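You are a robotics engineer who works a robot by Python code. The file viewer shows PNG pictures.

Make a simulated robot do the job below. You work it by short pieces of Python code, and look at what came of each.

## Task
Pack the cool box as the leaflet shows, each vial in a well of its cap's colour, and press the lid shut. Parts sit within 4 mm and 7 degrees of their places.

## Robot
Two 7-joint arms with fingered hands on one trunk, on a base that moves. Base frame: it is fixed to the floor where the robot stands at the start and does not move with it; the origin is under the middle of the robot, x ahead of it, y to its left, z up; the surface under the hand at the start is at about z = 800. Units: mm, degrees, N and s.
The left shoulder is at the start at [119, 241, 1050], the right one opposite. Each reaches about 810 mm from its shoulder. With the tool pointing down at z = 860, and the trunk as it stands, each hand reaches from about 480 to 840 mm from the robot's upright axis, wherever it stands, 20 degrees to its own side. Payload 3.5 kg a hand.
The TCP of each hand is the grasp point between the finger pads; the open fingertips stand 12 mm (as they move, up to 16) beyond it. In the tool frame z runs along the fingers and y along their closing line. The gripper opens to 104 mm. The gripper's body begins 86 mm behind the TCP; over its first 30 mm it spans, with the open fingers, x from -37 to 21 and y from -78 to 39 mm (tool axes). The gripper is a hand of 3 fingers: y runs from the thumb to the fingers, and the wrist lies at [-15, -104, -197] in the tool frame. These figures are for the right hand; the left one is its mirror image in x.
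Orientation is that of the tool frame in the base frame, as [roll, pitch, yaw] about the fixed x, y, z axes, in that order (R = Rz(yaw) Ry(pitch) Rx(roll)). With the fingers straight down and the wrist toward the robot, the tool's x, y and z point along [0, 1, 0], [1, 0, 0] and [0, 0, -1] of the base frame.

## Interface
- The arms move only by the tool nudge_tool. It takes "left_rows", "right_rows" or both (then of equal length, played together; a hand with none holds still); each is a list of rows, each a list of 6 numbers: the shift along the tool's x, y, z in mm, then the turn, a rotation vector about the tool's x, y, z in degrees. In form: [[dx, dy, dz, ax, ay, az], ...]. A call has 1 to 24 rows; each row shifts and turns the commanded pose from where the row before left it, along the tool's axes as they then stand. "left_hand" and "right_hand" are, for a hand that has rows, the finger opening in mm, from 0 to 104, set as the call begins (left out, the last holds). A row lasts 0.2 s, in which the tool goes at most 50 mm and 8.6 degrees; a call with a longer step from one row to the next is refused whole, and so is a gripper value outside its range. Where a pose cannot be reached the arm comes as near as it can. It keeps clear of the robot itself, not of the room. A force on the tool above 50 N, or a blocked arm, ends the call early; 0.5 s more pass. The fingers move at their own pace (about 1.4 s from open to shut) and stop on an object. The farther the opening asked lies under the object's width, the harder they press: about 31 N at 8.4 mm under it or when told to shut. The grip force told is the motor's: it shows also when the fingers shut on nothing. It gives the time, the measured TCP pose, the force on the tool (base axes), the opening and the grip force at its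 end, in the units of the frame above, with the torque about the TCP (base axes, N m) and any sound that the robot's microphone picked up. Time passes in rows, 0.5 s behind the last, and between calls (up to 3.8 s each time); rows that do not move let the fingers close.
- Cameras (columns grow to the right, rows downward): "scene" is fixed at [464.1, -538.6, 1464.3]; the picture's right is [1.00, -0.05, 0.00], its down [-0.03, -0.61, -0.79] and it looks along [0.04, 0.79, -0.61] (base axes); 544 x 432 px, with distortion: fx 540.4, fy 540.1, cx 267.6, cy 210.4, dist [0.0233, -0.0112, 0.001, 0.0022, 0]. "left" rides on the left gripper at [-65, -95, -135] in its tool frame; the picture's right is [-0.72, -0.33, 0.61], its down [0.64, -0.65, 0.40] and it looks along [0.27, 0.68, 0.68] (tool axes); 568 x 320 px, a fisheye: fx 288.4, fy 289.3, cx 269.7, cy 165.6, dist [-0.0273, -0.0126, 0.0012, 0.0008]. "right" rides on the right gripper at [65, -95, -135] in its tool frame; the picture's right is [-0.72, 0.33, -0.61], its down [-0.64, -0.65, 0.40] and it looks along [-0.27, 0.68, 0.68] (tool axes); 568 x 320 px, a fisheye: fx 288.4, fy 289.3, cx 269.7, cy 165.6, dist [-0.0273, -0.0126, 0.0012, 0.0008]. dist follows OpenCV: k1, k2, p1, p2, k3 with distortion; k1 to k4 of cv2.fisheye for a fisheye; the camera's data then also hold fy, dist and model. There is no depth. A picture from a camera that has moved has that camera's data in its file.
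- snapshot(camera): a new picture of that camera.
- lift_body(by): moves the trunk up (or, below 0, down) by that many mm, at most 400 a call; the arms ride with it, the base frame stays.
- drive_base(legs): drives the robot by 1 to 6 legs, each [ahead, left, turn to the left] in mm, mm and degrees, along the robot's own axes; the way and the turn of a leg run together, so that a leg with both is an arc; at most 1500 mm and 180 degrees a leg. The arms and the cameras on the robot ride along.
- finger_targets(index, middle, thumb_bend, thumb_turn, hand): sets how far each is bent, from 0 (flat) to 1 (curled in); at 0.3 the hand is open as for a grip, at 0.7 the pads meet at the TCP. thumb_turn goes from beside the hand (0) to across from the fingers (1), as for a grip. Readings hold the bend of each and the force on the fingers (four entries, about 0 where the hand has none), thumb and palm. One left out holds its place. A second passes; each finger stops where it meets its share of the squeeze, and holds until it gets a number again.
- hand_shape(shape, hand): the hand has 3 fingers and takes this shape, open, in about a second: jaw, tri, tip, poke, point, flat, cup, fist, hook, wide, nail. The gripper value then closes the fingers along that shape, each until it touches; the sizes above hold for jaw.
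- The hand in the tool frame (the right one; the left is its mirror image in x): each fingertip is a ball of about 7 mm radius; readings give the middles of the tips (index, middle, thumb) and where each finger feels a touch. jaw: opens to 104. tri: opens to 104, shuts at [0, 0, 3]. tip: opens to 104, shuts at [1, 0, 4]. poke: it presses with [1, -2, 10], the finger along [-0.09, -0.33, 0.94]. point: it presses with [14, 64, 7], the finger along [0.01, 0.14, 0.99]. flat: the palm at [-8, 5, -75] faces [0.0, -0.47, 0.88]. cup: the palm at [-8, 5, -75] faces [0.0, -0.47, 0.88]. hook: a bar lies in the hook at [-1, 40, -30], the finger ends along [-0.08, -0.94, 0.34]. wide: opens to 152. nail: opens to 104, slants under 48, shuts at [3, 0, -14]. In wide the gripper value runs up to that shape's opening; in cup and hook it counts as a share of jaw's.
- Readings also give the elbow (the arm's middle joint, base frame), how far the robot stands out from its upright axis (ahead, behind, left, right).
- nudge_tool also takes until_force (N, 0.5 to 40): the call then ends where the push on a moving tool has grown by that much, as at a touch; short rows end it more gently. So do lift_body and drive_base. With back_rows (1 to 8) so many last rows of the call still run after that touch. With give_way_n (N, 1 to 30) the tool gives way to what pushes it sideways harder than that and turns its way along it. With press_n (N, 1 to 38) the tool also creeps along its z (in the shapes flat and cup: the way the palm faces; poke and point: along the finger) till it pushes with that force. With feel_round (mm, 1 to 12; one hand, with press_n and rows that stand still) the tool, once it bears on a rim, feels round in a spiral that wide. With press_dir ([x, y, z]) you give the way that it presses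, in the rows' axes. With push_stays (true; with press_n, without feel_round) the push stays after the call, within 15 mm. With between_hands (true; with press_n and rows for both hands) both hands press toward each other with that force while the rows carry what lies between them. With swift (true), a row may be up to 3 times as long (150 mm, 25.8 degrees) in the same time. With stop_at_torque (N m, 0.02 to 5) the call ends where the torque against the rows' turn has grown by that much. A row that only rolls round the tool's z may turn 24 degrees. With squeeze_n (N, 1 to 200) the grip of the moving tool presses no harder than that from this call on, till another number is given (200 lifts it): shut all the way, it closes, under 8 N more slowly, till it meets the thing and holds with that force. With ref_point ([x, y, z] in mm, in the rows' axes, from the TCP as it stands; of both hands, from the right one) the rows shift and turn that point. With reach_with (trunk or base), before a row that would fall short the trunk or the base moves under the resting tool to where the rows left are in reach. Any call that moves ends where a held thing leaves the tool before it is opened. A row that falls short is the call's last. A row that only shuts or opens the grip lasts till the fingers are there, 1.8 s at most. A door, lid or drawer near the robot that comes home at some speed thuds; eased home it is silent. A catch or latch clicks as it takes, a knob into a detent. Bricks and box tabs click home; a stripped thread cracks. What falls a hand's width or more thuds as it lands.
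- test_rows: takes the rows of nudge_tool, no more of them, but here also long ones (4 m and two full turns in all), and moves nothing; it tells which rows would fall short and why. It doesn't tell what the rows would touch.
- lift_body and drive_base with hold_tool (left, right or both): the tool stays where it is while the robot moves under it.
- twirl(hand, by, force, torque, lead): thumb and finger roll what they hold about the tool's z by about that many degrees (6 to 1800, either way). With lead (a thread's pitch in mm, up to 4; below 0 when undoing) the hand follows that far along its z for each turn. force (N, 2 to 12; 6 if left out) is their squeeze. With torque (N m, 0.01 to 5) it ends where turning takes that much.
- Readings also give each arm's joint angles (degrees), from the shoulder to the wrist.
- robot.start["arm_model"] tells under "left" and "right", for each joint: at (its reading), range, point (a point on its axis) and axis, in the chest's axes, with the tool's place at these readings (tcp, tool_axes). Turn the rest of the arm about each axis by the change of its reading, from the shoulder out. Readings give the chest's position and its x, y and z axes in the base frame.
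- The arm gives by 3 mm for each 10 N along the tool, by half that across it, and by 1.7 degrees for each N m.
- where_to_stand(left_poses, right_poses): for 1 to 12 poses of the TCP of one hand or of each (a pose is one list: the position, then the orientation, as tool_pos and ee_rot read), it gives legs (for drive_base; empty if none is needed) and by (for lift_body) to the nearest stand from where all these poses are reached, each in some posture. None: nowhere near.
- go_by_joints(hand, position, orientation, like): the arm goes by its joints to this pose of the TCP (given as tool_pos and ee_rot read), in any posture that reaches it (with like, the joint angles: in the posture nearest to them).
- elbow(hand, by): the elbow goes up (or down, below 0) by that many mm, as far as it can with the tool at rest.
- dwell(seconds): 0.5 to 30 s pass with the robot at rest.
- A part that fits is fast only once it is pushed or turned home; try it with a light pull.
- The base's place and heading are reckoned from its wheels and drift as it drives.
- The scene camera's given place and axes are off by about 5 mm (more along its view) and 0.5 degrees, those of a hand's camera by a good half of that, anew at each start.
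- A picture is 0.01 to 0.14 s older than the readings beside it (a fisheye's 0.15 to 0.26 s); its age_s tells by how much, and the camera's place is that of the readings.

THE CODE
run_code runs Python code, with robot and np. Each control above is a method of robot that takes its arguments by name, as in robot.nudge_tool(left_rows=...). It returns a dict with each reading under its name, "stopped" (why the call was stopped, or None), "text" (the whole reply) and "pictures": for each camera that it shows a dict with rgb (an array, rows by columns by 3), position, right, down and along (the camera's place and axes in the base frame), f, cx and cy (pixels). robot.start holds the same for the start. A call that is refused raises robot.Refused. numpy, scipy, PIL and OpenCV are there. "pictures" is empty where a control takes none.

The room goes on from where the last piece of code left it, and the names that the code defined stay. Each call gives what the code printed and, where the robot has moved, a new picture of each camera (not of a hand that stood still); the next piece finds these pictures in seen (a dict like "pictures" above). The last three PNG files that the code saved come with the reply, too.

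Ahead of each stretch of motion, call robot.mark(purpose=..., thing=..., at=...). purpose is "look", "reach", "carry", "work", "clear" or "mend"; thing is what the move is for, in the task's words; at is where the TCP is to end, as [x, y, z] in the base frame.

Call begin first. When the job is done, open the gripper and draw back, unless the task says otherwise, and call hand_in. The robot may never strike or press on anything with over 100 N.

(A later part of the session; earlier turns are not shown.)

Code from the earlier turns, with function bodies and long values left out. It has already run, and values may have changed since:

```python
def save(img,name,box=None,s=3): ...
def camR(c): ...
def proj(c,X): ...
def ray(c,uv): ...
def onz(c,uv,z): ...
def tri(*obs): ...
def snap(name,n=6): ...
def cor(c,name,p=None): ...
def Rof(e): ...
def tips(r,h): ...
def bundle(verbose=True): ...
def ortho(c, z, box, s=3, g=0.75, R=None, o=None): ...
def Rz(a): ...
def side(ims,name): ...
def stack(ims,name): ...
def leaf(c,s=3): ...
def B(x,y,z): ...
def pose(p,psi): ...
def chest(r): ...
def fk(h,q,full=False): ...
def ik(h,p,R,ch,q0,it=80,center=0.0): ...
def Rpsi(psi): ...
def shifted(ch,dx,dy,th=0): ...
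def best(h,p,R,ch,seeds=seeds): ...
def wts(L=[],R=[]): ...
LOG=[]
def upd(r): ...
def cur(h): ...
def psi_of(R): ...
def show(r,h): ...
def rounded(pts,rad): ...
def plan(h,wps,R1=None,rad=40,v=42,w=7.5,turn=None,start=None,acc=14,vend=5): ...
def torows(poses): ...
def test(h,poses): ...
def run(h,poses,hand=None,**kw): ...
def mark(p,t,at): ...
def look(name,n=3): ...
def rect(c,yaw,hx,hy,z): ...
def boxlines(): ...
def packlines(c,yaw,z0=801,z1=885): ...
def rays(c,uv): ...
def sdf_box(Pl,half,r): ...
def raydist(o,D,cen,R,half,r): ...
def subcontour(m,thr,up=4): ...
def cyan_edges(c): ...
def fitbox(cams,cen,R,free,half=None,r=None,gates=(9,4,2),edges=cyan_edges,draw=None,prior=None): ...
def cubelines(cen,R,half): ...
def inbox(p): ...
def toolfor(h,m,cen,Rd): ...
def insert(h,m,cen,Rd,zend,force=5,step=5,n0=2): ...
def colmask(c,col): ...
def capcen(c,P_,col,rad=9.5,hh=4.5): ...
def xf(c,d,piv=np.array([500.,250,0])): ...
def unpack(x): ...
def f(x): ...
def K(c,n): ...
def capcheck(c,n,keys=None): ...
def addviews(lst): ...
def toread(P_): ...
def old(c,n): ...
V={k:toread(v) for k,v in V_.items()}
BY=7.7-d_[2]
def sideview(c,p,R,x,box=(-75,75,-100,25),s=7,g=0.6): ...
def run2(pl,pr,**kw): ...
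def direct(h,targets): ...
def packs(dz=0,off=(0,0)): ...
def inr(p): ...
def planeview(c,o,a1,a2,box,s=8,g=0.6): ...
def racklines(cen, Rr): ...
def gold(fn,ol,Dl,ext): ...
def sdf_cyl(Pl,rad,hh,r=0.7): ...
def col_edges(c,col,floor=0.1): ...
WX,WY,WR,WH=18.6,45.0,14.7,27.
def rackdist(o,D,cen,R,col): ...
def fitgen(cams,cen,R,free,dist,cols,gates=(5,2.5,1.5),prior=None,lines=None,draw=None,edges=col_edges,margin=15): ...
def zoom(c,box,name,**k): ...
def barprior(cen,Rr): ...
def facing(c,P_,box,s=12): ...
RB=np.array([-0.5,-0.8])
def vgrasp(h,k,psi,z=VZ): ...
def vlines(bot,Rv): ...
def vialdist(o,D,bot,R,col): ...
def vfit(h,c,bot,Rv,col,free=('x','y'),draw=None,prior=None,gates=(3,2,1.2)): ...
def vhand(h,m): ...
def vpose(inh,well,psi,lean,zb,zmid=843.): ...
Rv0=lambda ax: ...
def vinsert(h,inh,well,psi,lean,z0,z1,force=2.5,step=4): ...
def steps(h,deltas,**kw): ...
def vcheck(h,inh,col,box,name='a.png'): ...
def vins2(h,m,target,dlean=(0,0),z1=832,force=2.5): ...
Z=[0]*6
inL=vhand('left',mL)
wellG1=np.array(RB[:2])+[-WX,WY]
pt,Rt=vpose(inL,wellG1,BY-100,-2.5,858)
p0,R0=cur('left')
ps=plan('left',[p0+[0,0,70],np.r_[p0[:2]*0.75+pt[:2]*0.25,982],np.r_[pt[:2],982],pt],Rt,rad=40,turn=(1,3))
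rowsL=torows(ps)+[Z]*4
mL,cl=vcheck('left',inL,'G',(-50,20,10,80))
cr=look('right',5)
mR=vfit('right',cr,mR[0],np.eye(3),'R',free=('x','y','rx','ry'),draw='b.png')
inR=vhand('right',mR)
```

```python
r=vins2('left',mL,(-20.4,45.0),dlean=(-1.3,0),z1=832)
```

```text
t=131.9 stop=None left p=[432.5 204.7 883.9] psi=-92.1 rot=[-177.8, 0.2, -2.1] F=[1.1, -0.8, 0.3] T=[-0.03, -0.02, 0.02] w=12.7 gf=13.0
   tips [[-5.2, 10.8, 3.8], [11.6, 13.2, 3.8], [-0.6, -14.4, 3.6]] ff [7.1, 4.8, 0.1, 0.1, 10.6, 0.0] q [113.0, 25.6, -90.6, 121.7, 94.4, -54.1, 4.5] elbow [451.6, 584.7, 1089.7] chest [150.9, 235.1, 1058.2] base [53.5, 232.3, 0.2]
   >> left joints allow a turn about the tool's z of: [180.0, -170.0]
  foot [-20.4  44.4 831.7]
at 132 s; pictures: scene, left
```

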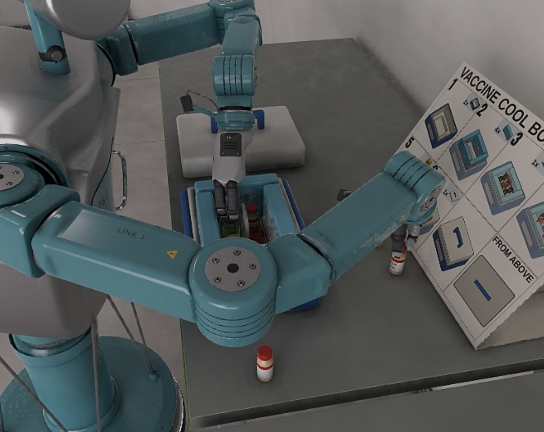

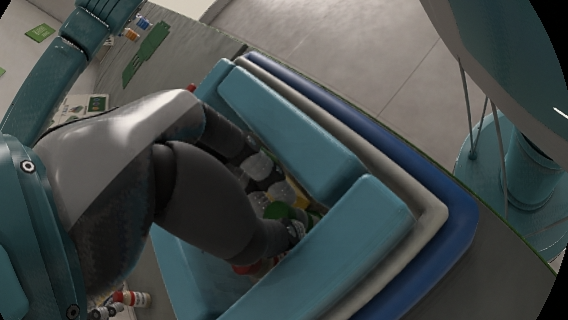

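```python
r=steps('left',[[0,0,-2],[0,0,-2]],until_force=2.5)
mark('clear','green vial',cur('left')[0]+[0,0,56])
r=run2([Z]*2,[Z]*3,left_hand=22,right_hand=6)
```

```text
t=132.7 stop=None left p=[433.8 205.5 879.9] psi=-92.1 rot=[-177.8, 0.2, -2.1] F=[0.2, -0.8, 1.0] T=[0.02, 0.03, -0.02] w=12.7 gf=13.6
   tips [[-5.2, 10.8, 3.8], [11.6, 13.1, 3.2], [-0.6, -14.4, 3.6]] ff [7.0, 5.3, 0.0, 0.0, 11.1, 0.1] q [112.6, 25.6, -90.9, 121.6, 93.9, -53.8, 4.4] elbow [451.3, 579.1, 1085.9] chest [150.8, 235.1, 1058.2] base [53.5, 232.3, 0.2]
   >> left joints allow a turn about the tool's z of: [180.0, -170.0]
t=134.4 stop=None left p=[432.9 203.3 881. ] psi=-92.1 rot=[-177.6, 0.4, -2.1] F=[-0.4, -6.9, 0.6] T=[0.19, -0.01, 0.03] w=21.5 gf=0.0
   tips [[-6.7, 16.3, 4.3], [10.8, 17.2, 4.5], [-0.2, -17.2, 1.7]] ff [0.0, 0.2, 0.1, 0.0, 6.7, 0.0] q [112.7, 25.2, -90.9, 121.4, 93.9, -53.9, 4.6] elbow [453.8, 580.0, 1086.6] chest [151.1, 233.8, 1058.0] base [53.5, 232.3, 0.2]
   >> left joints allow a turn about the tool's z of: [180.0, -170.0]
   >> right joints allow a turn about the tool's z of: [140.0, -40.0]
t=134.4 stop=None right p=[719.1 122.8 854.9] psi=58.2 rot=[180.0, 0.2, 148.2] F=[-0.1, 0.0, 0.4] T=[-0.01, -0.02, -0.02] w=12.0 gf=15.2
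   tips [[4.8, 13.6, 4.2], [-11.1, 10.5, 3.1], [1.3, -14.0, 2.9]] ff [12.0, 3.0, 0.2, 0.0, 13.2, 0.1] q [99.2, 29.7, -78.0, 70.6, 93.7, -61.1, -20.8] elbow [444.3, -127.9, 1026.3] chest [151.1, 233.8, 1058.0] base [53.5, 232.3, 0.2]
   >> left joints allow a turn about the tool's z of: [180.0, -170.0]
   >> right joints allow a turn about the tool's z of: [140.0, -40.0]
at 134 s; pictures: scene, left
```

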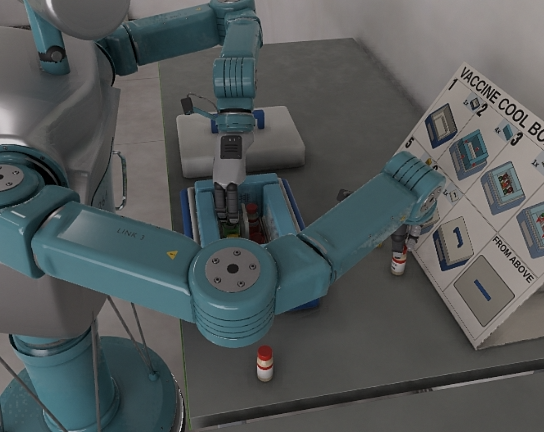

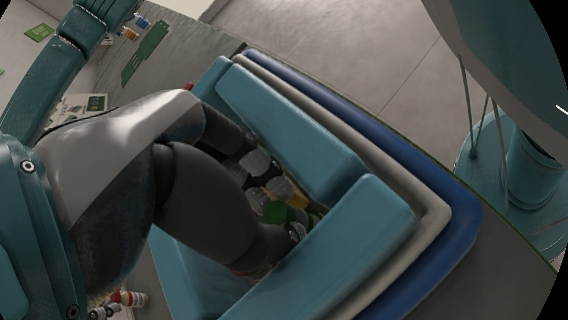

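```python
cr=look('right',6)
# earlier left picture from beside G1
old_l=[r['pictures']['left'] for r in LOG if 'pictures' in r and 'left' in r['pictures'] and abs(r['clock']-126.0)<0.25]
print(len(old_l))
c_l=dict(old_l[-1]);c_l['rgb']=np.mean([c['rgb'] for c in old_l[1:]],0).astype(np.uint8)
ye=lambda c:col_edges(c,'Y')
mLG=fitbox([K(cr,'right'),K(c_l,'left')],np.array([694,198,832.]),Rz(-25),['x','y','rz','hx','hy','hz'],half=(14.5,6,31),r=1.5,gates=(6,3,1.5),edges=ye,draw='a.png')
mR=vfit('right',cr,mR[0],np.eye(3),'R',free=('x','y','rx','ry'),draw='b.png');inR=vhand('right',mR);print(inR)
```

```text
Traceback (most recent call last):
  File "code90", line 3, in <module>
    old_l=[r['pictures']['left'] for r in LOG if 'pictures' in r and 'left' in r['pictures'] and abs(r['clock']-126.0)<0.25]
                                                                                                     ~^^^^^^^^^
KeyError: 'clock'
at 134 s; pictures: none, as the robot has not moved
```

```python
L_=[(i,r.get('clock'),r['pictures']['left']) for i,r in enumerate(LOG) if 'pictures' in r and 'left' in r['pictures']]
for i,t,c in L_[-25:]: print(i,t,np.round(c['position']))
```

```text
259 None [ 420.  295. 1079.]
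260 None [ 420.  295. 1079.]
261 None [ 420.  295. 1079.]
289 None [569. 394. 988.]
290 None [569. 394. 988.]
291 None [569. 394. 988.]
294 None [570. 391. 988.]
295 None [570. 391. 988.]
296 None [570. 391. 988.]
302 None [570. 391. 988.]
303 None [570. 391. 988.]
304 None [570. 391. 988.]
305 None [570. 391. 988.]
306 None [570. 391. 988.]
312 None [569. 392. 988.]
313 None [569. 392. 988.]
314 None [569. 392. 988.]
315 None [569. 392. 988.]
316 None [569. 392. 988.]
323 None [ 375.  293. 1053.]
324 None [ 375.  293. 1053.]
325 None [ 375.  293. 1053.]
326 None [ 375.  293. 1053.]
327 None [ 375.  293. 1053.]
328 None [ 375.  293. 1053.]
at 134 s; pictures: none, as the robot has not moved
```

```python
old_l=[LOG[i]['pictures']['left'] for i in range(312,317)]
c_l=dict(old_l[-1]);c_l['rgb']=np.mean([c['rgb'] for c in old_l],0).astype(np.uint8)
ye=lambda c:col_edges(c,'Y')
mLG=fitbox([K(cr,'right'),K(c_l,'left')],np.array([694,198,832.]),Rz(-25),['x','y','rz','hx','hy','hz'],half=(14.5,6,31),r=1.5,gates=(6,3,1.5),edges=ye,draw='a.png')
mR=vfit('right',cr,mR[0],np.eye(3),'R',free=('x','y','rx','ry'),draw='b.png');inR=vhand('right',mR);print(inR)
```

```text
fit [697.5 196.8 831.1] rpy [  0.    0.  -27.9] half [14.8  7.8 30.1] n [86, 73] med 0.21
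fit [723.7 121.4 801. ] rpy [-1.5 -0.9  0. ] n [65] med 0.15
  cap in tool [-3.2  1.9  4.9] bottom in tool [-4.4  1.2 53.9]
(array([-4.4,  1.2, 53.9]), array([ 0.,  0., -1.]))
at 134 s; pictures: a.png, b.png
```

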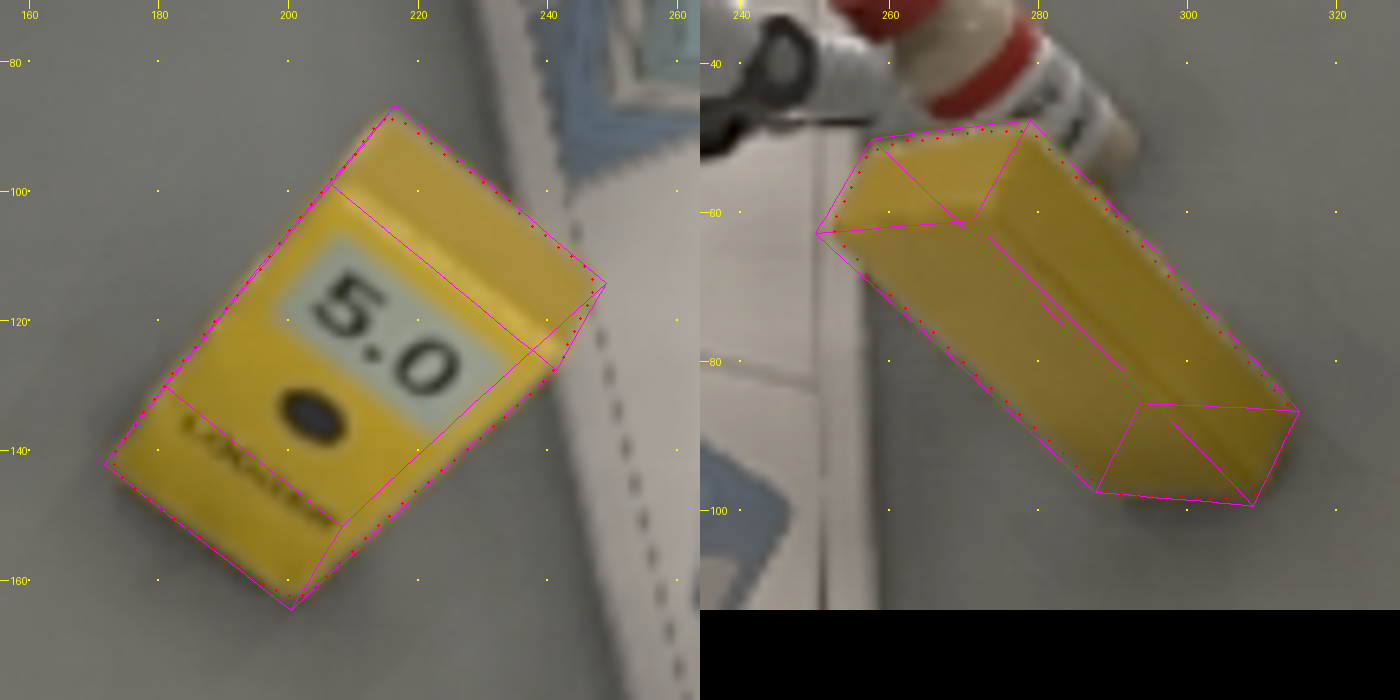

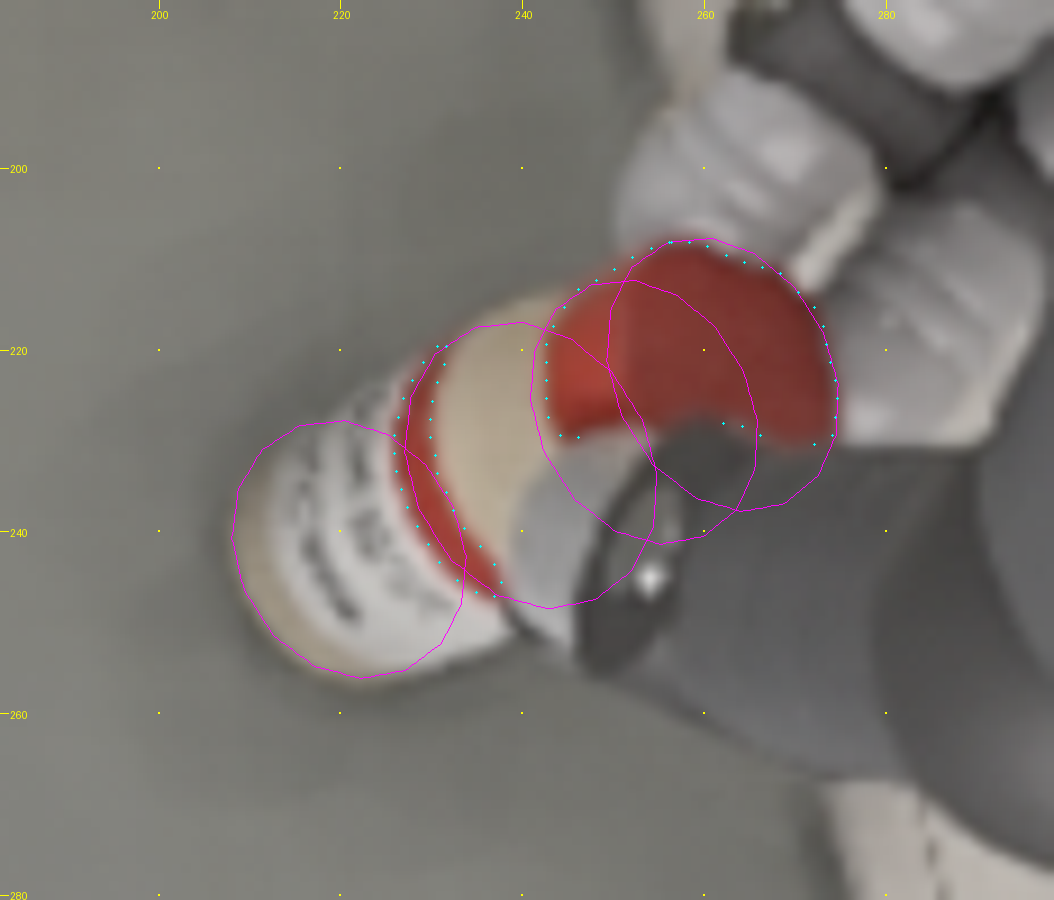

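```python
pl,Rl=cur('left');pr,Rr=cur('right')
# call 1: left eases off the pack and rises, right lifts
L1=[(pl,Rl)]
for dy,dz in [(2.2,0),(2.8,-4),(3.5,-14),(4,-34),(4,-62),(4,-90)]: L1.append((pl+Rl@np.array([0,dy,dz]),Rl))
R1_=[(pr,Rr)]+[(pr+np.array(d,float),Rr) for d in [(0,0,0),(0,0,5),(0,0,18),(-2,-1,40),(-8,-4,65),(-18,-9,88)]]
wellR2=np.array(RB[:2])+[WX,-WY]
ptR,RtR=vpose(inR,wellR2,BY+80,3.0,858)
psR=plan('right',[np.array([660,100,982.]),np.r_[ptR[:2],982],ptR],RtR,rad=40,turn=(0,2),start=R1_[-1])
psiLG=-27.9;RLG=Rpsi(psiLG);pLG=np.array([697.5,196.8,858.])-RLG@np.array([2.5,0,0])
psL=plan('left',[np.array([500,300,990.]),np.array([640,290,985.]),pLG+[0,0,75],pLG],RLG,rad=50,turn=(0,3),start=L1[-1])
print(len(psL),len(psR))
test('left',L1+psL[1:]);test('right',R1_+psR[1:])
def handpts(h,p,R):
    s=1 if h=='right' else -1
    P_=[(0,0,0),(0,35,-30),(0,-35,-30),(0,30,-80),(0,-50,-90),(-15*s,-104,-197),(-8*s,-70,-140),(65*s,-95,-135)]
    return p+np.array(P_,float)@R.T
for i in range(max(len(psL),len(psR))):
    a=handpts('left',*psL[min(i,len(psL)-1)]);b=handpts('right',*psR[min(i,len(psR)-1)])
    print(i,np.round(a[0]),np.round(b[0]),round(np.linalg.norm(a[:,None]-b[None],axis=2).min()))
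```

```text
15 11
20 rows: every row is in reach
left fingertips at the last pose, as now bent (base frame): [[707.0, 185.0, 853.0], [716.0, 200.0, 853.0], [681.0, 206.0, 855.0]]
16 rows: every row is in reach
right fingertips at the last pose, as now bent (base frame): [[479.0, 136.0, 908.0], [495.0, 133.0, 909.0], [482.0, 109.0, 910.0]]
0 [433. 196. 971.] [701. 114. 943.] 190
1 [440. 206. 973.] [692. 111. 951.] 187
2 [455. 229. 977.] [672. 105. 968.] 189
3 [476. 262. 983.] [636. 104. 981.] 190
4 [505. 288. 988.] [594. 108. 982.] 143
5 [540. 297. 988.] [553. 113. 982.] 116
6 [575. 295. 987.] [513. 119. 981.] 135
7 [611. 290. 985.] [486. 122. 963.] 181
8 [644. 274. 976.] [482. 122. 938.] 171
9 [667. 244. 960.] [482. 122. 921.] 148
10 [685. 214. 939.] [482. 122. 912.] 129
11 [694. 198. 910.] [482. 122. 912.] 114
12 [696. 195. 885.] [482. 122. 912.] 105
13 [696. 195. 867.] [482. 122. 912.] 101
14 [696. 195. 858.] [482. 122. 912.] 101
at 134 s; pictures: scene
```

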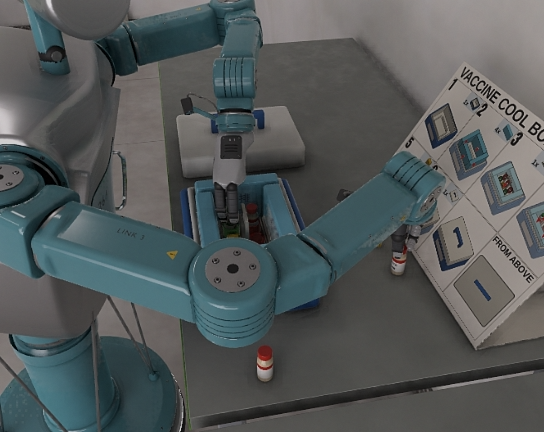

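```python
mark('clear','green vial',L1[-1][0])
r=run2(L1,R1_)
mark('carry','red vial',ptR)
psR=plan('right',[np.array([660,100,982.]),np.r_[ptR[:2],982],ptR],RtR,rad=40,turn=(0,2))
psL=plan('left',[np.array([500,300,990.]),np.array([640,290,985.]),pLG+[0,0,75],pLG],RLG,rad=50,turn=(0,3))
r=run2(torows(psL)+[Z]*2,psR,left_hand=50)
mR,cr=vcheck('right',inR,'R',(-15,55,-80,-10))
cl=look('left',6)
mLG2=fitbox([K(cl,'left')],mLG[0],mLG[1],['x','y','rz'],half=mLG[2],r=1.5,gates=(4,2,1.2),edges=ye,draw='b.png')
p,R=cur('left');print('logger in tool',R.T@(mLG2[0]-p))
```

```text
t=136.1 stop=None left p=[434.  200.2 969.5] psi=-92.1 rot=[-177.6, 0.3, -2.1] F=[0.0, -0.3, 1.0] T=[-0.05, 0.03, 0.0] w=21.3 gf=0.1
   tips [[-5.7, 17.2, 4.4], [10.9, 18.1, 3.2], [-0.3, -19.0, 3.2]] ff [0.0, 0.0, 0.0, 0.0, 0.1, 0.1] q [121.5, 24.0, -82.1, 116.4, 107.9, -61.4, 2.5] elbow [447.5, 570.9, 1131.3] chest [151.8, 235.8, 1057.1] base [53.5, 232.3, 0.2]
   >> left joints allow a turn about the tool's z of: [160.0, -190.0]
   >> right joints allow a turn about the tool's z of: [150.0, -40.0]
t=136.1 stop=None right p=[701.6 114.8 941. ] psi=58.2 rot=[180.0, 0.3, 148.2] F=[-0.4, 0.1, -0.8] T=[0.0, -0.02, 0.0] w=12.1 gf=16.1
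   tips [[7.3, 12.8, 4.3], [-10.6, 10.8, 3.2], [0.0, -14.2, 2.9]] ff [11.1, 2.3, 0.0, 0.0, 13.1, 0.1] q [107.8, 32.4, -75.3, 75.0, 96.9, -69.7, -16.0] elbow [440.9, -145.3, 1066.5] chest [151.8, 235.8, 1057.1] base [53.5, 232.3, 0.2]
   >> left joints allow a turn about the tool's z of: [160.0, -190.0]
   >> right joints allow a turn about the tool's z of: [150.0, -40.0]
t=139.4 stop=None left p=[696.2 193.7 857.3] psi=-27.8 rot=[-179.9, -0.1, 62.2] F=[0.3, 0.6, 0.8] T=[0.01, 0.01, 0.0] w=48.5 gf=0.2
   tips [[-6.0, 31.6, 3.2], [10.8, 32.3, 4.0], [-0.2, -33.0, 3.6]] ff [0.0, 0.0, 0.1, 0.1, 0.0, 0.0] q [114.0, 8.9, -101.2, 76.1, 73.3, -54.9, 48.1] elbow [470.8, 494.4, 1086.9] chest [151.7, 235.6, 1057.4] base [53.5, 232.3, 0.2]
   >> left joints allow a turn about the tool's z of: [60.0, -80.0]
   >> right joints allow a turn about the tool's z of: [210.0, -170.0]
t=139.4 stop=None right p=[482.1 121.  913.6] psi=87.5 rot=[-177.9, -1.0, 177.5] F=[0.6, 0.7, -1.0] T=[-0.01, 0.02, -0.03] w=9.6 gf=9.1
   tips [[8.2, 13.5, 4.6], [-11.1, 10.8, 3.3], [-5.8, -13.5, 2.1]] ff [6.4, 2.9, 0.0, 0.1, 8.4, 0.1] q [101.0, 50.9, -70.8, 122.1, 105.9, -71.3, -16.1] elbow [385.4, -223.2, 1041.2] chest [151.7, 235.6, 1057.4] base [53.5, 232.3, 0.2]
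   >> left joints allow a turn about the tool's z of: [60.0, -80.0]
   >> right joints allow a turn about the tool's z of: [210.0, -170.0]
fit [484.9 121.5 859.5] rpy [-5.   0.9 -0.1] n [77] med 0.17
  cap in tool [-3.4  5.1  5. ] bottom in tool [-3.7  2.7 54. ]
  foot [ 17.1 -44.7 859.5] lean [ 1.5  4.8 57.1] cam [ -61.8 -118.2 1053.8]
fit [695.3 195.6 831.1] rpy [  0.    0.  -24.2] half [14.8  7.8 30.1] n [84] med 0.29
logger in tool [ 1.2 -1.6 26.2]
at 139 s; pictures: scene, right, left, a.png, b.png
```

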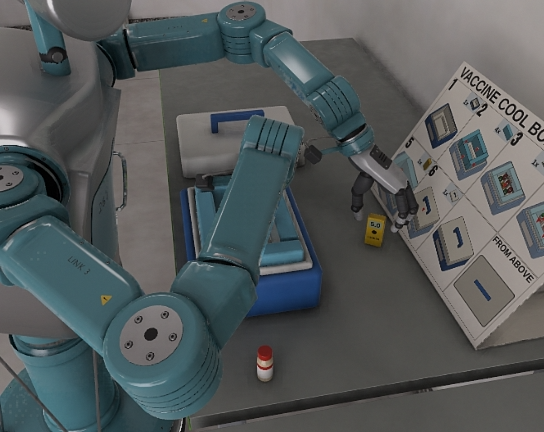

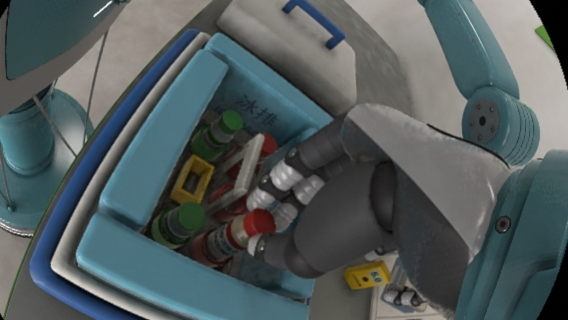

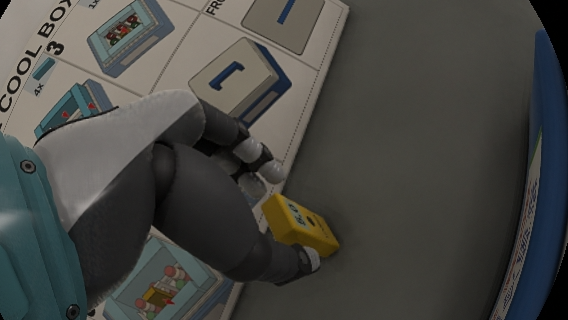

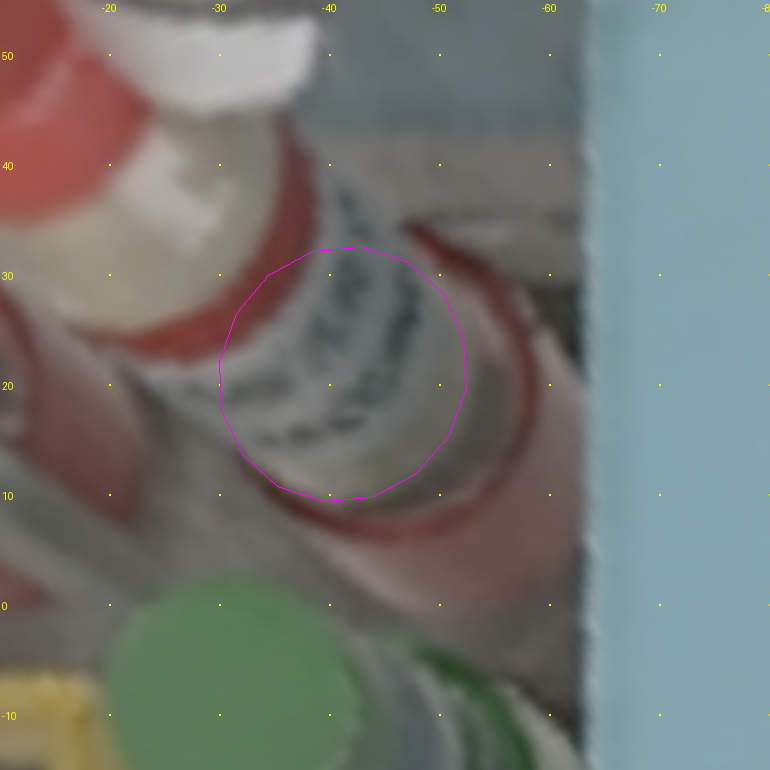

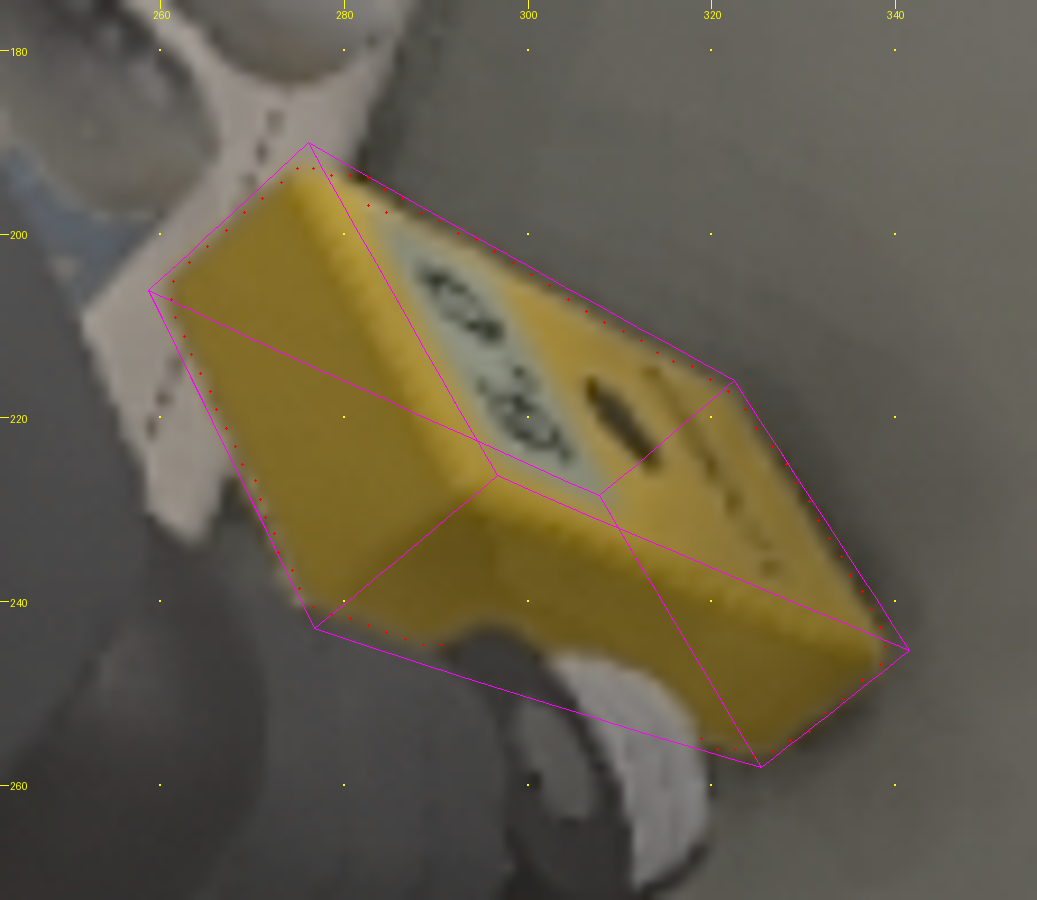

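```python
r=vins2('right',mR,(19.7,-45.0),dlean=(-1.2,-2.0),z1=832)
```

```text
t=141.8 stop=None right p=[484.3 120.6 888. ] psi=87.6 rot=[-179.8, -0.4, 177.6] F=[0.3, 1.5, 0.0] T=[0.03, 0.0, 0.03] w=9.6 gf=9.3
   tips [[8.2, 13.5, 4.6], [-11.1, 10.8, 3.3], [-5.8, -13.5, 2.1]] ff [6.4, 3.1, 0.0, 0.1, 8.4, 0.0] q [96.3, 53.0, -71.5, 123.3, 102.8, -67.1, -19.0] elbow [376.4, -230.4, 1026.9] chest [151.7, 235.6, 1057.4] base [53.5, 232.3, 0.2]
   >> right joints allow a turn about the tool's z of: [160.0, -170.0]
  foot [ 20.1 -43.8 834. ]
at 142 s; pictures: scene, right
```

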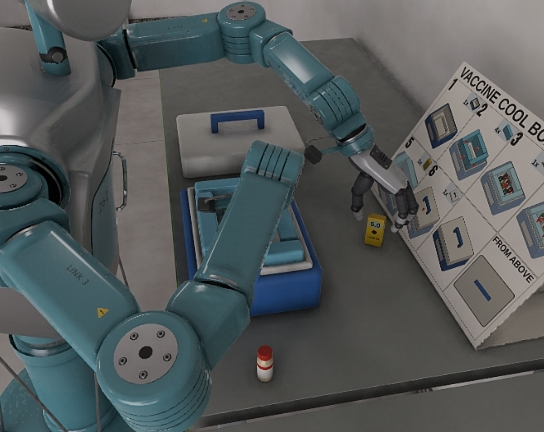

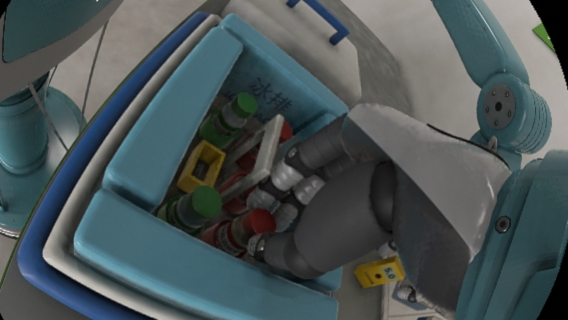

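```python
r=steps('right',[[0,0,-2],[0,0,-2]],until_force=2.5)
mark('clear','red vial',cur('right')[0]+[0,0,60])
r=run2([[-0.6,-0.7,0,0,0,-1.0],[-0.6,-0.7,0,0,0,-1.0]],[Z,[0,1.2,0,0,0,0]],left_hand=36,right_hand=19)
cl=look('left',6)
mLG2=fitbox([K(cl,'left')],mLG2[0],mLG2[1],['x','y','rz','hx','hy'],half=mLG[2],r=2,gates=(3,2,1.2),edges=ye,draw='b.png')
p,R=cur('left');print('logger in tool',R.T@(mLG2[0]-p),psi_of(R))
```

```text
t=142.7 stop=None right p=[484.9 120.3 882.9] psi=87.6 rot=[-179.9, -0.4, 177.6] F=[-0.1, 0.4, -0.4] T=[0.03, 0.0, 0.0] w=9.6 gf=9.1
   tips [[8.2, 13.5, 4.6], [-11.1, 10.8, 3.3], [-5.8, -13.5, 2.1]] ff [6.4, 3.1, 0.0, 0.0, 8.3, 0.0] q [95.7, 53.3, -71.7, 123.4, 102.5, -66.8, -19.4] elbow [370.7, -230.3, 1027.2] chest [151.7, 235.7, 1057.4] base [53.5, 232.3, 0.2]
   >> right joints allow a turn about the tool's z of: [160.0, -170.0]
t=143.6 stop=None left p=[692.9 194.4 857.5] psi=-25.8 rot=[-179.8, -0.1, 64.2] F=[0.9, -0.8, -0.2] T=[-0.01, 0.04, 0.0] w=37.7 gf=0.1
   tips [[-5.2, 23.8, 4.3], [11.4, 26.3, 3.7], [0.4, -24.9, 3.3]] ff [0.0, 0.1, 0.0, 0.0, 0.0, 0.1] q [114.9, 8.5, -102.9, 76.8, 73.0, -54.8, 51.5] elbow [469.8, 493.8, 1094.4] chest [151.1, 235.6, 1058.2] base [53.5, 232.3, 0.2]
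   >> left joints allow a turn about the tool's z of: [70.0, -80.0]
   >> right joints allow a turn about the tool's z of: [160.0, -170.0]
t=143.6 stop=None right p=[483.7 120.1 882.9] psi=87.6 rot=[-179.9, -0.5, 177.6] F=[-0.5, 1.2, 1.2] T=[-0.08, 0.03, -0.01] w=14.8 gf=0.0
   tips [[8.4, 17.2, 5.6], [-11.9, 14.1, 4.5], [-5.8, -15.6, 2.5]] ff [0.0, 0.1, 0.1, 0.1, 1.7, 0.0] q [96.3, 53.2, -72.9, 123.3, 102.5, -66.1, -19.4] elbow [372.0, -229.4, 1026.6] chest [151.1, 235.6, 1058.2] base [53.5, 232.3, 0.2]
   >> left joints allow a turn about the tool's z of: [70.0, -80.0]
   >> right joints allow a turn about the tool's z of: [160.0, -170.0]
fit [694.7 195.3 831.1] rpy [  0.    0.  -24.7] half [15.1  7.7 30.1] n [78] med 0.22
logger in tool [ 1.6  1.4 26.4] -25.799650932909053
at 144 s; pictures: scene, right, left, b.png
```

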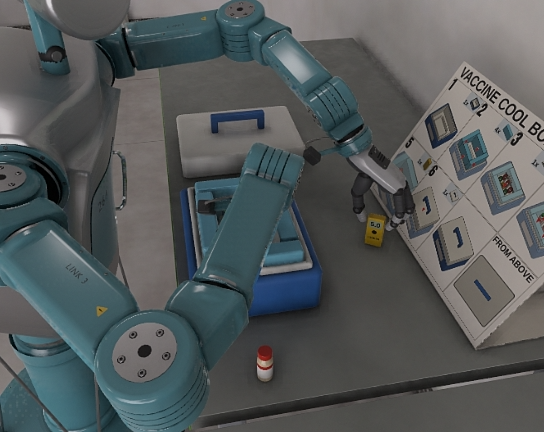

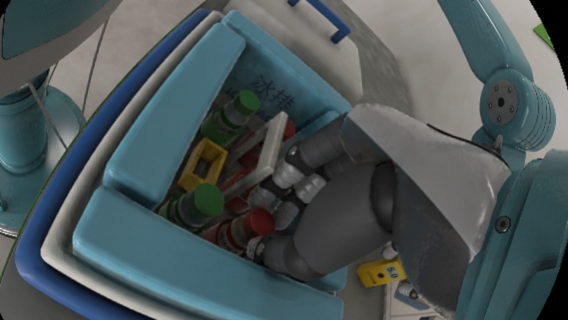

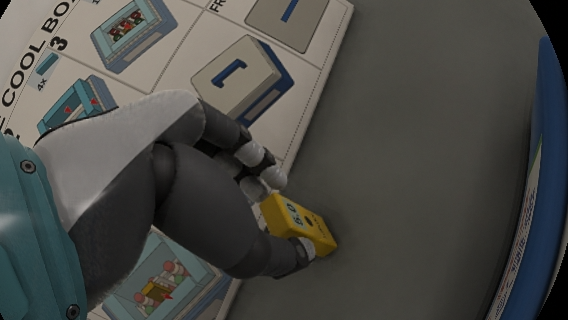

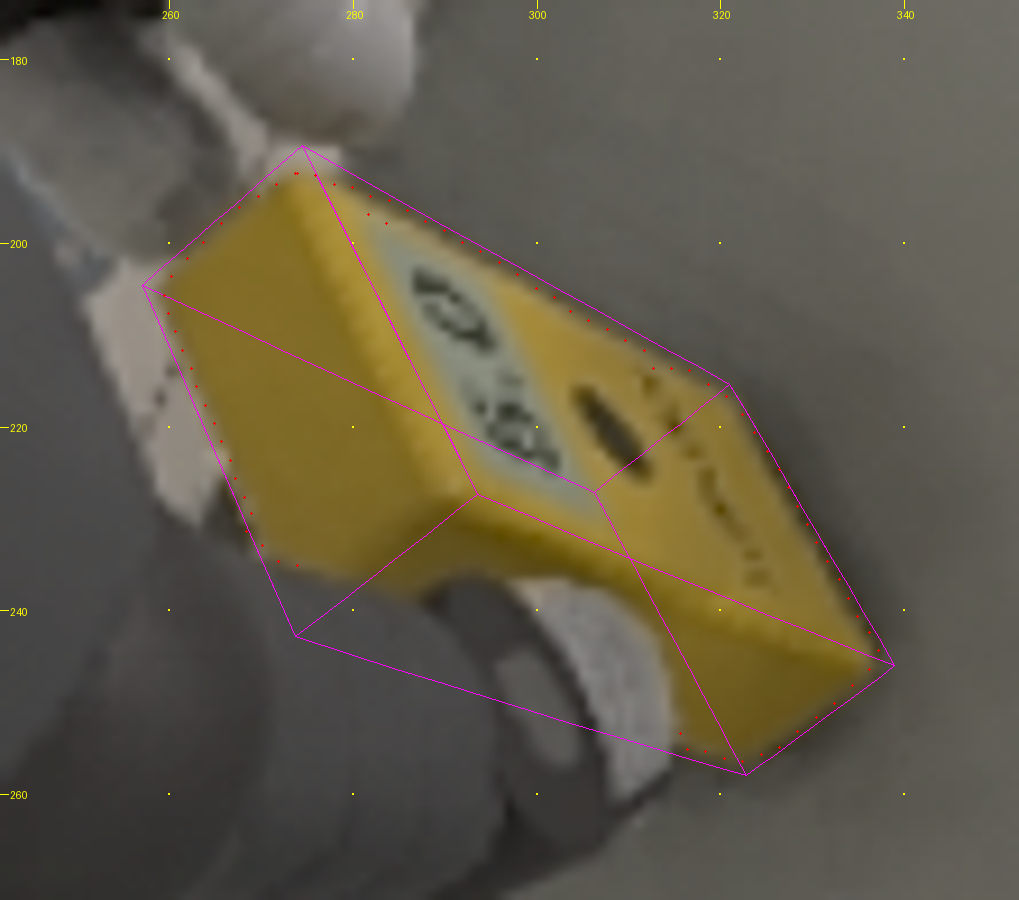

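```python
pr,Rr=cur('right')
R1_=[(pr,Rr)]+[(pr+Rr@np.array([0,dy,dz]),Rr) for dy,dz in [(0.8,-3),(1.5,-13),(2.5,-33),(2.5,-60)]]
pg,Rg=vgrasp('right','R3',80)
ps=plan('right',[R1_[-1][0]+[0,0,22],np.r_[pg[:2],R1_[-1][0][2]+22],pg],Rg,rad=30,start=R1_[-1]);test('right',R1_+ps[1:])
print([np.round(p) for p,_ in ps])
r=run('right',R1_)
mark('reach','red vial',pg)
p0=cur('right')[0]
ps=plan('right',[np.r_[p0[:2],965],np.r_[pg[:2],965],pg],Rg,rad=25)
r=run('right',torows(ps)+[Z]*2,hand=36)
cr=look('right',6);cs=look('scene',4)
mR=vfit('right',cr,np.r_[V['R3'][:2],801.],np.eye(3),'R',draw='a.png',gates=(6,3,2,1.2))
zoom(cs,(170,150,340,330),'b.png',g=0.7)
```

```text
15 rows: every row is in reach
right fingertips at the last pose, as now bent (base frame): [[479.0, -57.0, 848.0], [498.0, -63.0, 849.0], [487.0, -92.0, 851.0]]
[array([484., 123., 943.]), array([484., 120., 954.]), array([484.,  98., 965.]), array([484.,  62., 965.]), array([483.,  22., 965.]), array([483., -18., 965.]), array([483., -58., 963.]), array([482., -76., 933.]), array([482., -76., 902.]), array([482., -76., 878.]), array([482., -76., 862.]), array([482., -76., 853.])]
t=145.0 stop=None right p=[485.7 124.2 942.7] psi=87.6 rot=[-179.8, -0.5, 177.6] F=[1.3, 0.0, -0.1] T=[0.02, -0.01, -0.03] w=19.0 gf=0.1
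   tips [[5.4, 17.0, 4.1], [-12.2, 17.2, 4.0], [-1.4, -18.2, 2.6]] ff [0.0, 0.1, 0.0, 0.0, 0.0, 0.0] q [102.8, 50.4, -68.0, 120.6, 108.9, -72.4, -16.1] elbow [386.3, -220.4, 1051.9] chest [151.4, 235.6, 1058.0] base [53.5, 232.3, 0.2]
   >> right joints allow a turn about the tool's z of: [210.0, -170.0]
t=147.8 stop=None right p=[480.7 -75.7 851.6] psi=80.1 rot=[180.0, 0.0, 170.1] F=[-0.8, -0.8, 0.3] T=[0.01, 0.0, 0.01] w=35.2 gf=0.1
   tips [[6.7, 25.2, 3.7], [-10.8, 24.9, 3.9], [0.2, -25.8, 3.0]] ff [0.1, 0.0, 0.0, 0.0, 0.0, 0.0] q [82.7, 84.7, -66.1, 116.5, 117.7, -67.8, -54.0] elbow [225.8, -303.0, 1043.4] chest [151.1, 235.5, 1058.6] base [53.5, 232.3, 0.2]
   >> right joints allow a turn about the tool's z of: [70.0, -150.0]
fit [485.8 -75.1 801. ] rpy [0. 0. 0.] n [78] med 0.11
  cap in tool [-5.   1.5  1.6] bottom in tool [-5.   1.5 50.6]
at 148 s; pictures: scene, right, a.png, b.png
```

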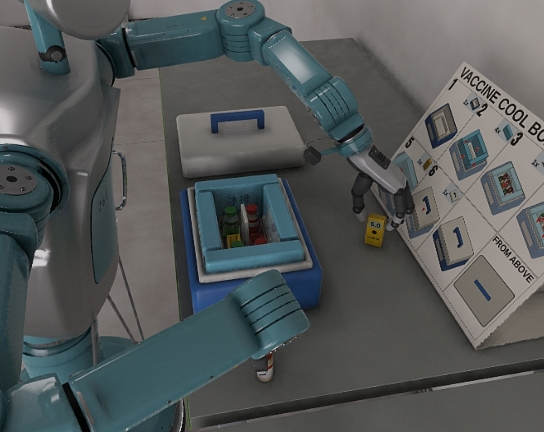

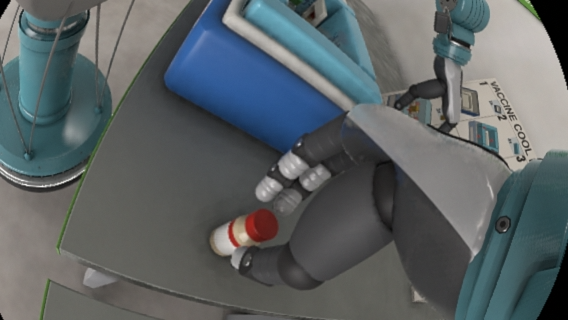

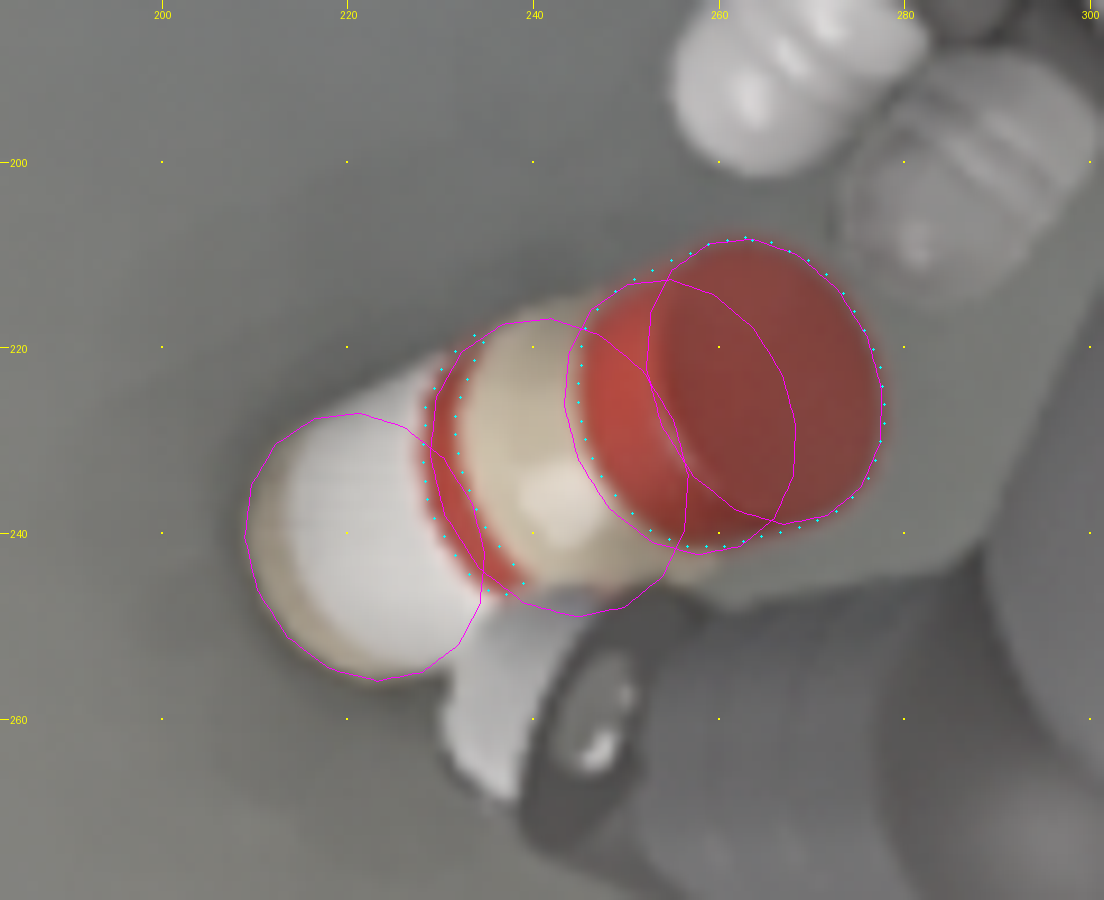

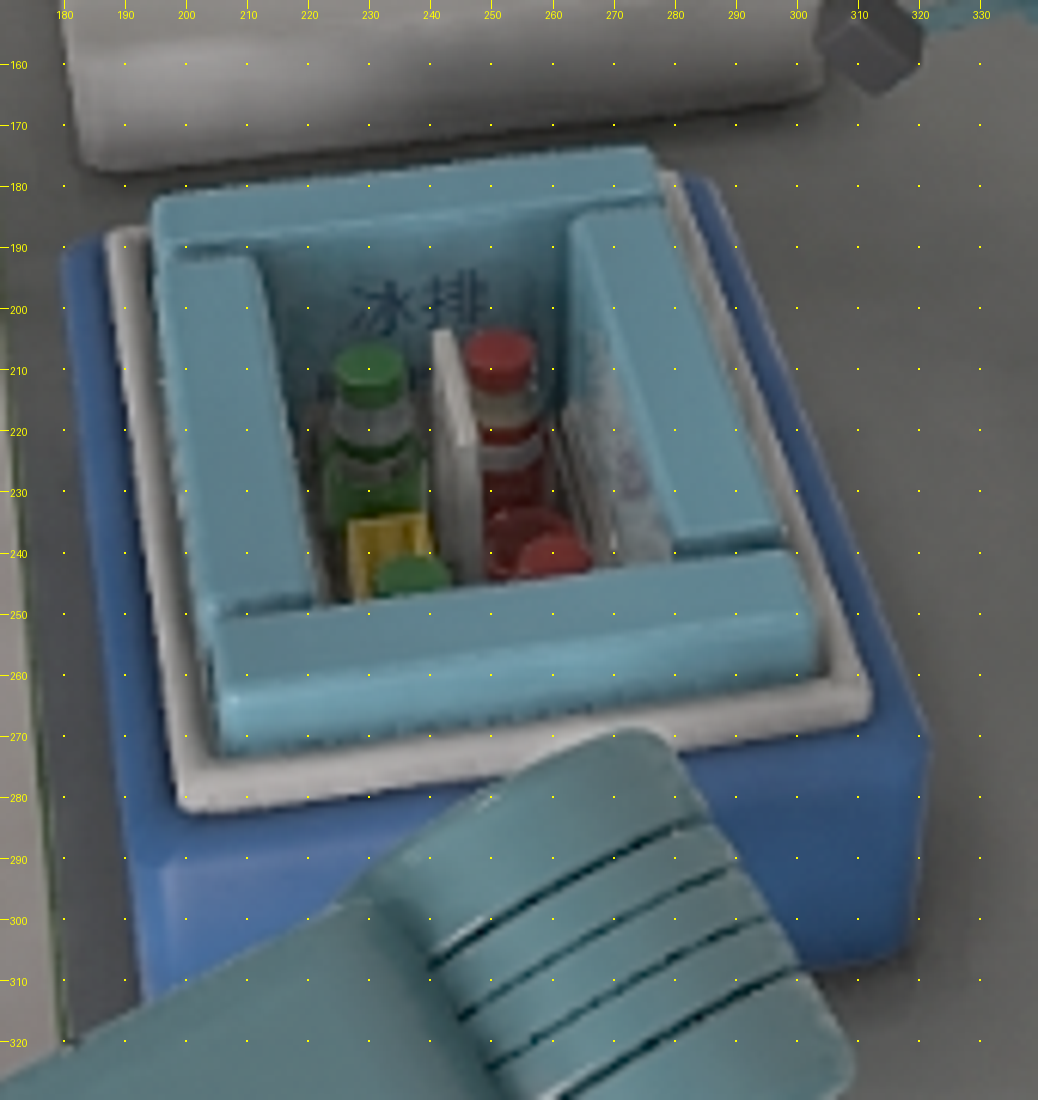

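```python
cs_lid=look('scene',8)
r=run('right',[[-1.0,0.3,-0.8,0,0,0],[-1.0,0.2,-0.7,0,0,0]],hand=25)
cr=look('right',5)
mR=vfit('right',cr,mR[0],np.eye(3),'R',draw='a.png')
```

```text
t=148.7 stop=None right p=[484.1 -75.9 853.5] psi=80.1 rot=[180.0, 0.0, 170.1] F=[-0.1, -0.2, 1.1] T=[0.02, 0.0, -0.01] w=26.2 gf=0.1
   tips [[6.2, 17.6, 3.1], [-10.7, 19.9, 4.2], [-0.2, -17.5, 2.2]] ff [0.0, 0.0, 0.1, 0.1, 0.0, 0.0] q [82.9, 84.3, -66.0, 116.0, 117.7, -68.2, -53.9] elbow [231.9, -303.9, 1042.7] chest [151.1, 235.5, 1058.6] base [53.5, 232.3, 0.2]
   >> right joints allow a turn about the tool's z of: [70.0, -150.0]
fit [485.3 -76.3 801. ] rpy [0. 0. 0.] n [74] med 0.13
  cap in tool [-1.3 -0.1  3.5] bottom in tool [-1.3 -0.1 52.5]
at 149 s; pictures: scene, right, a.png
```

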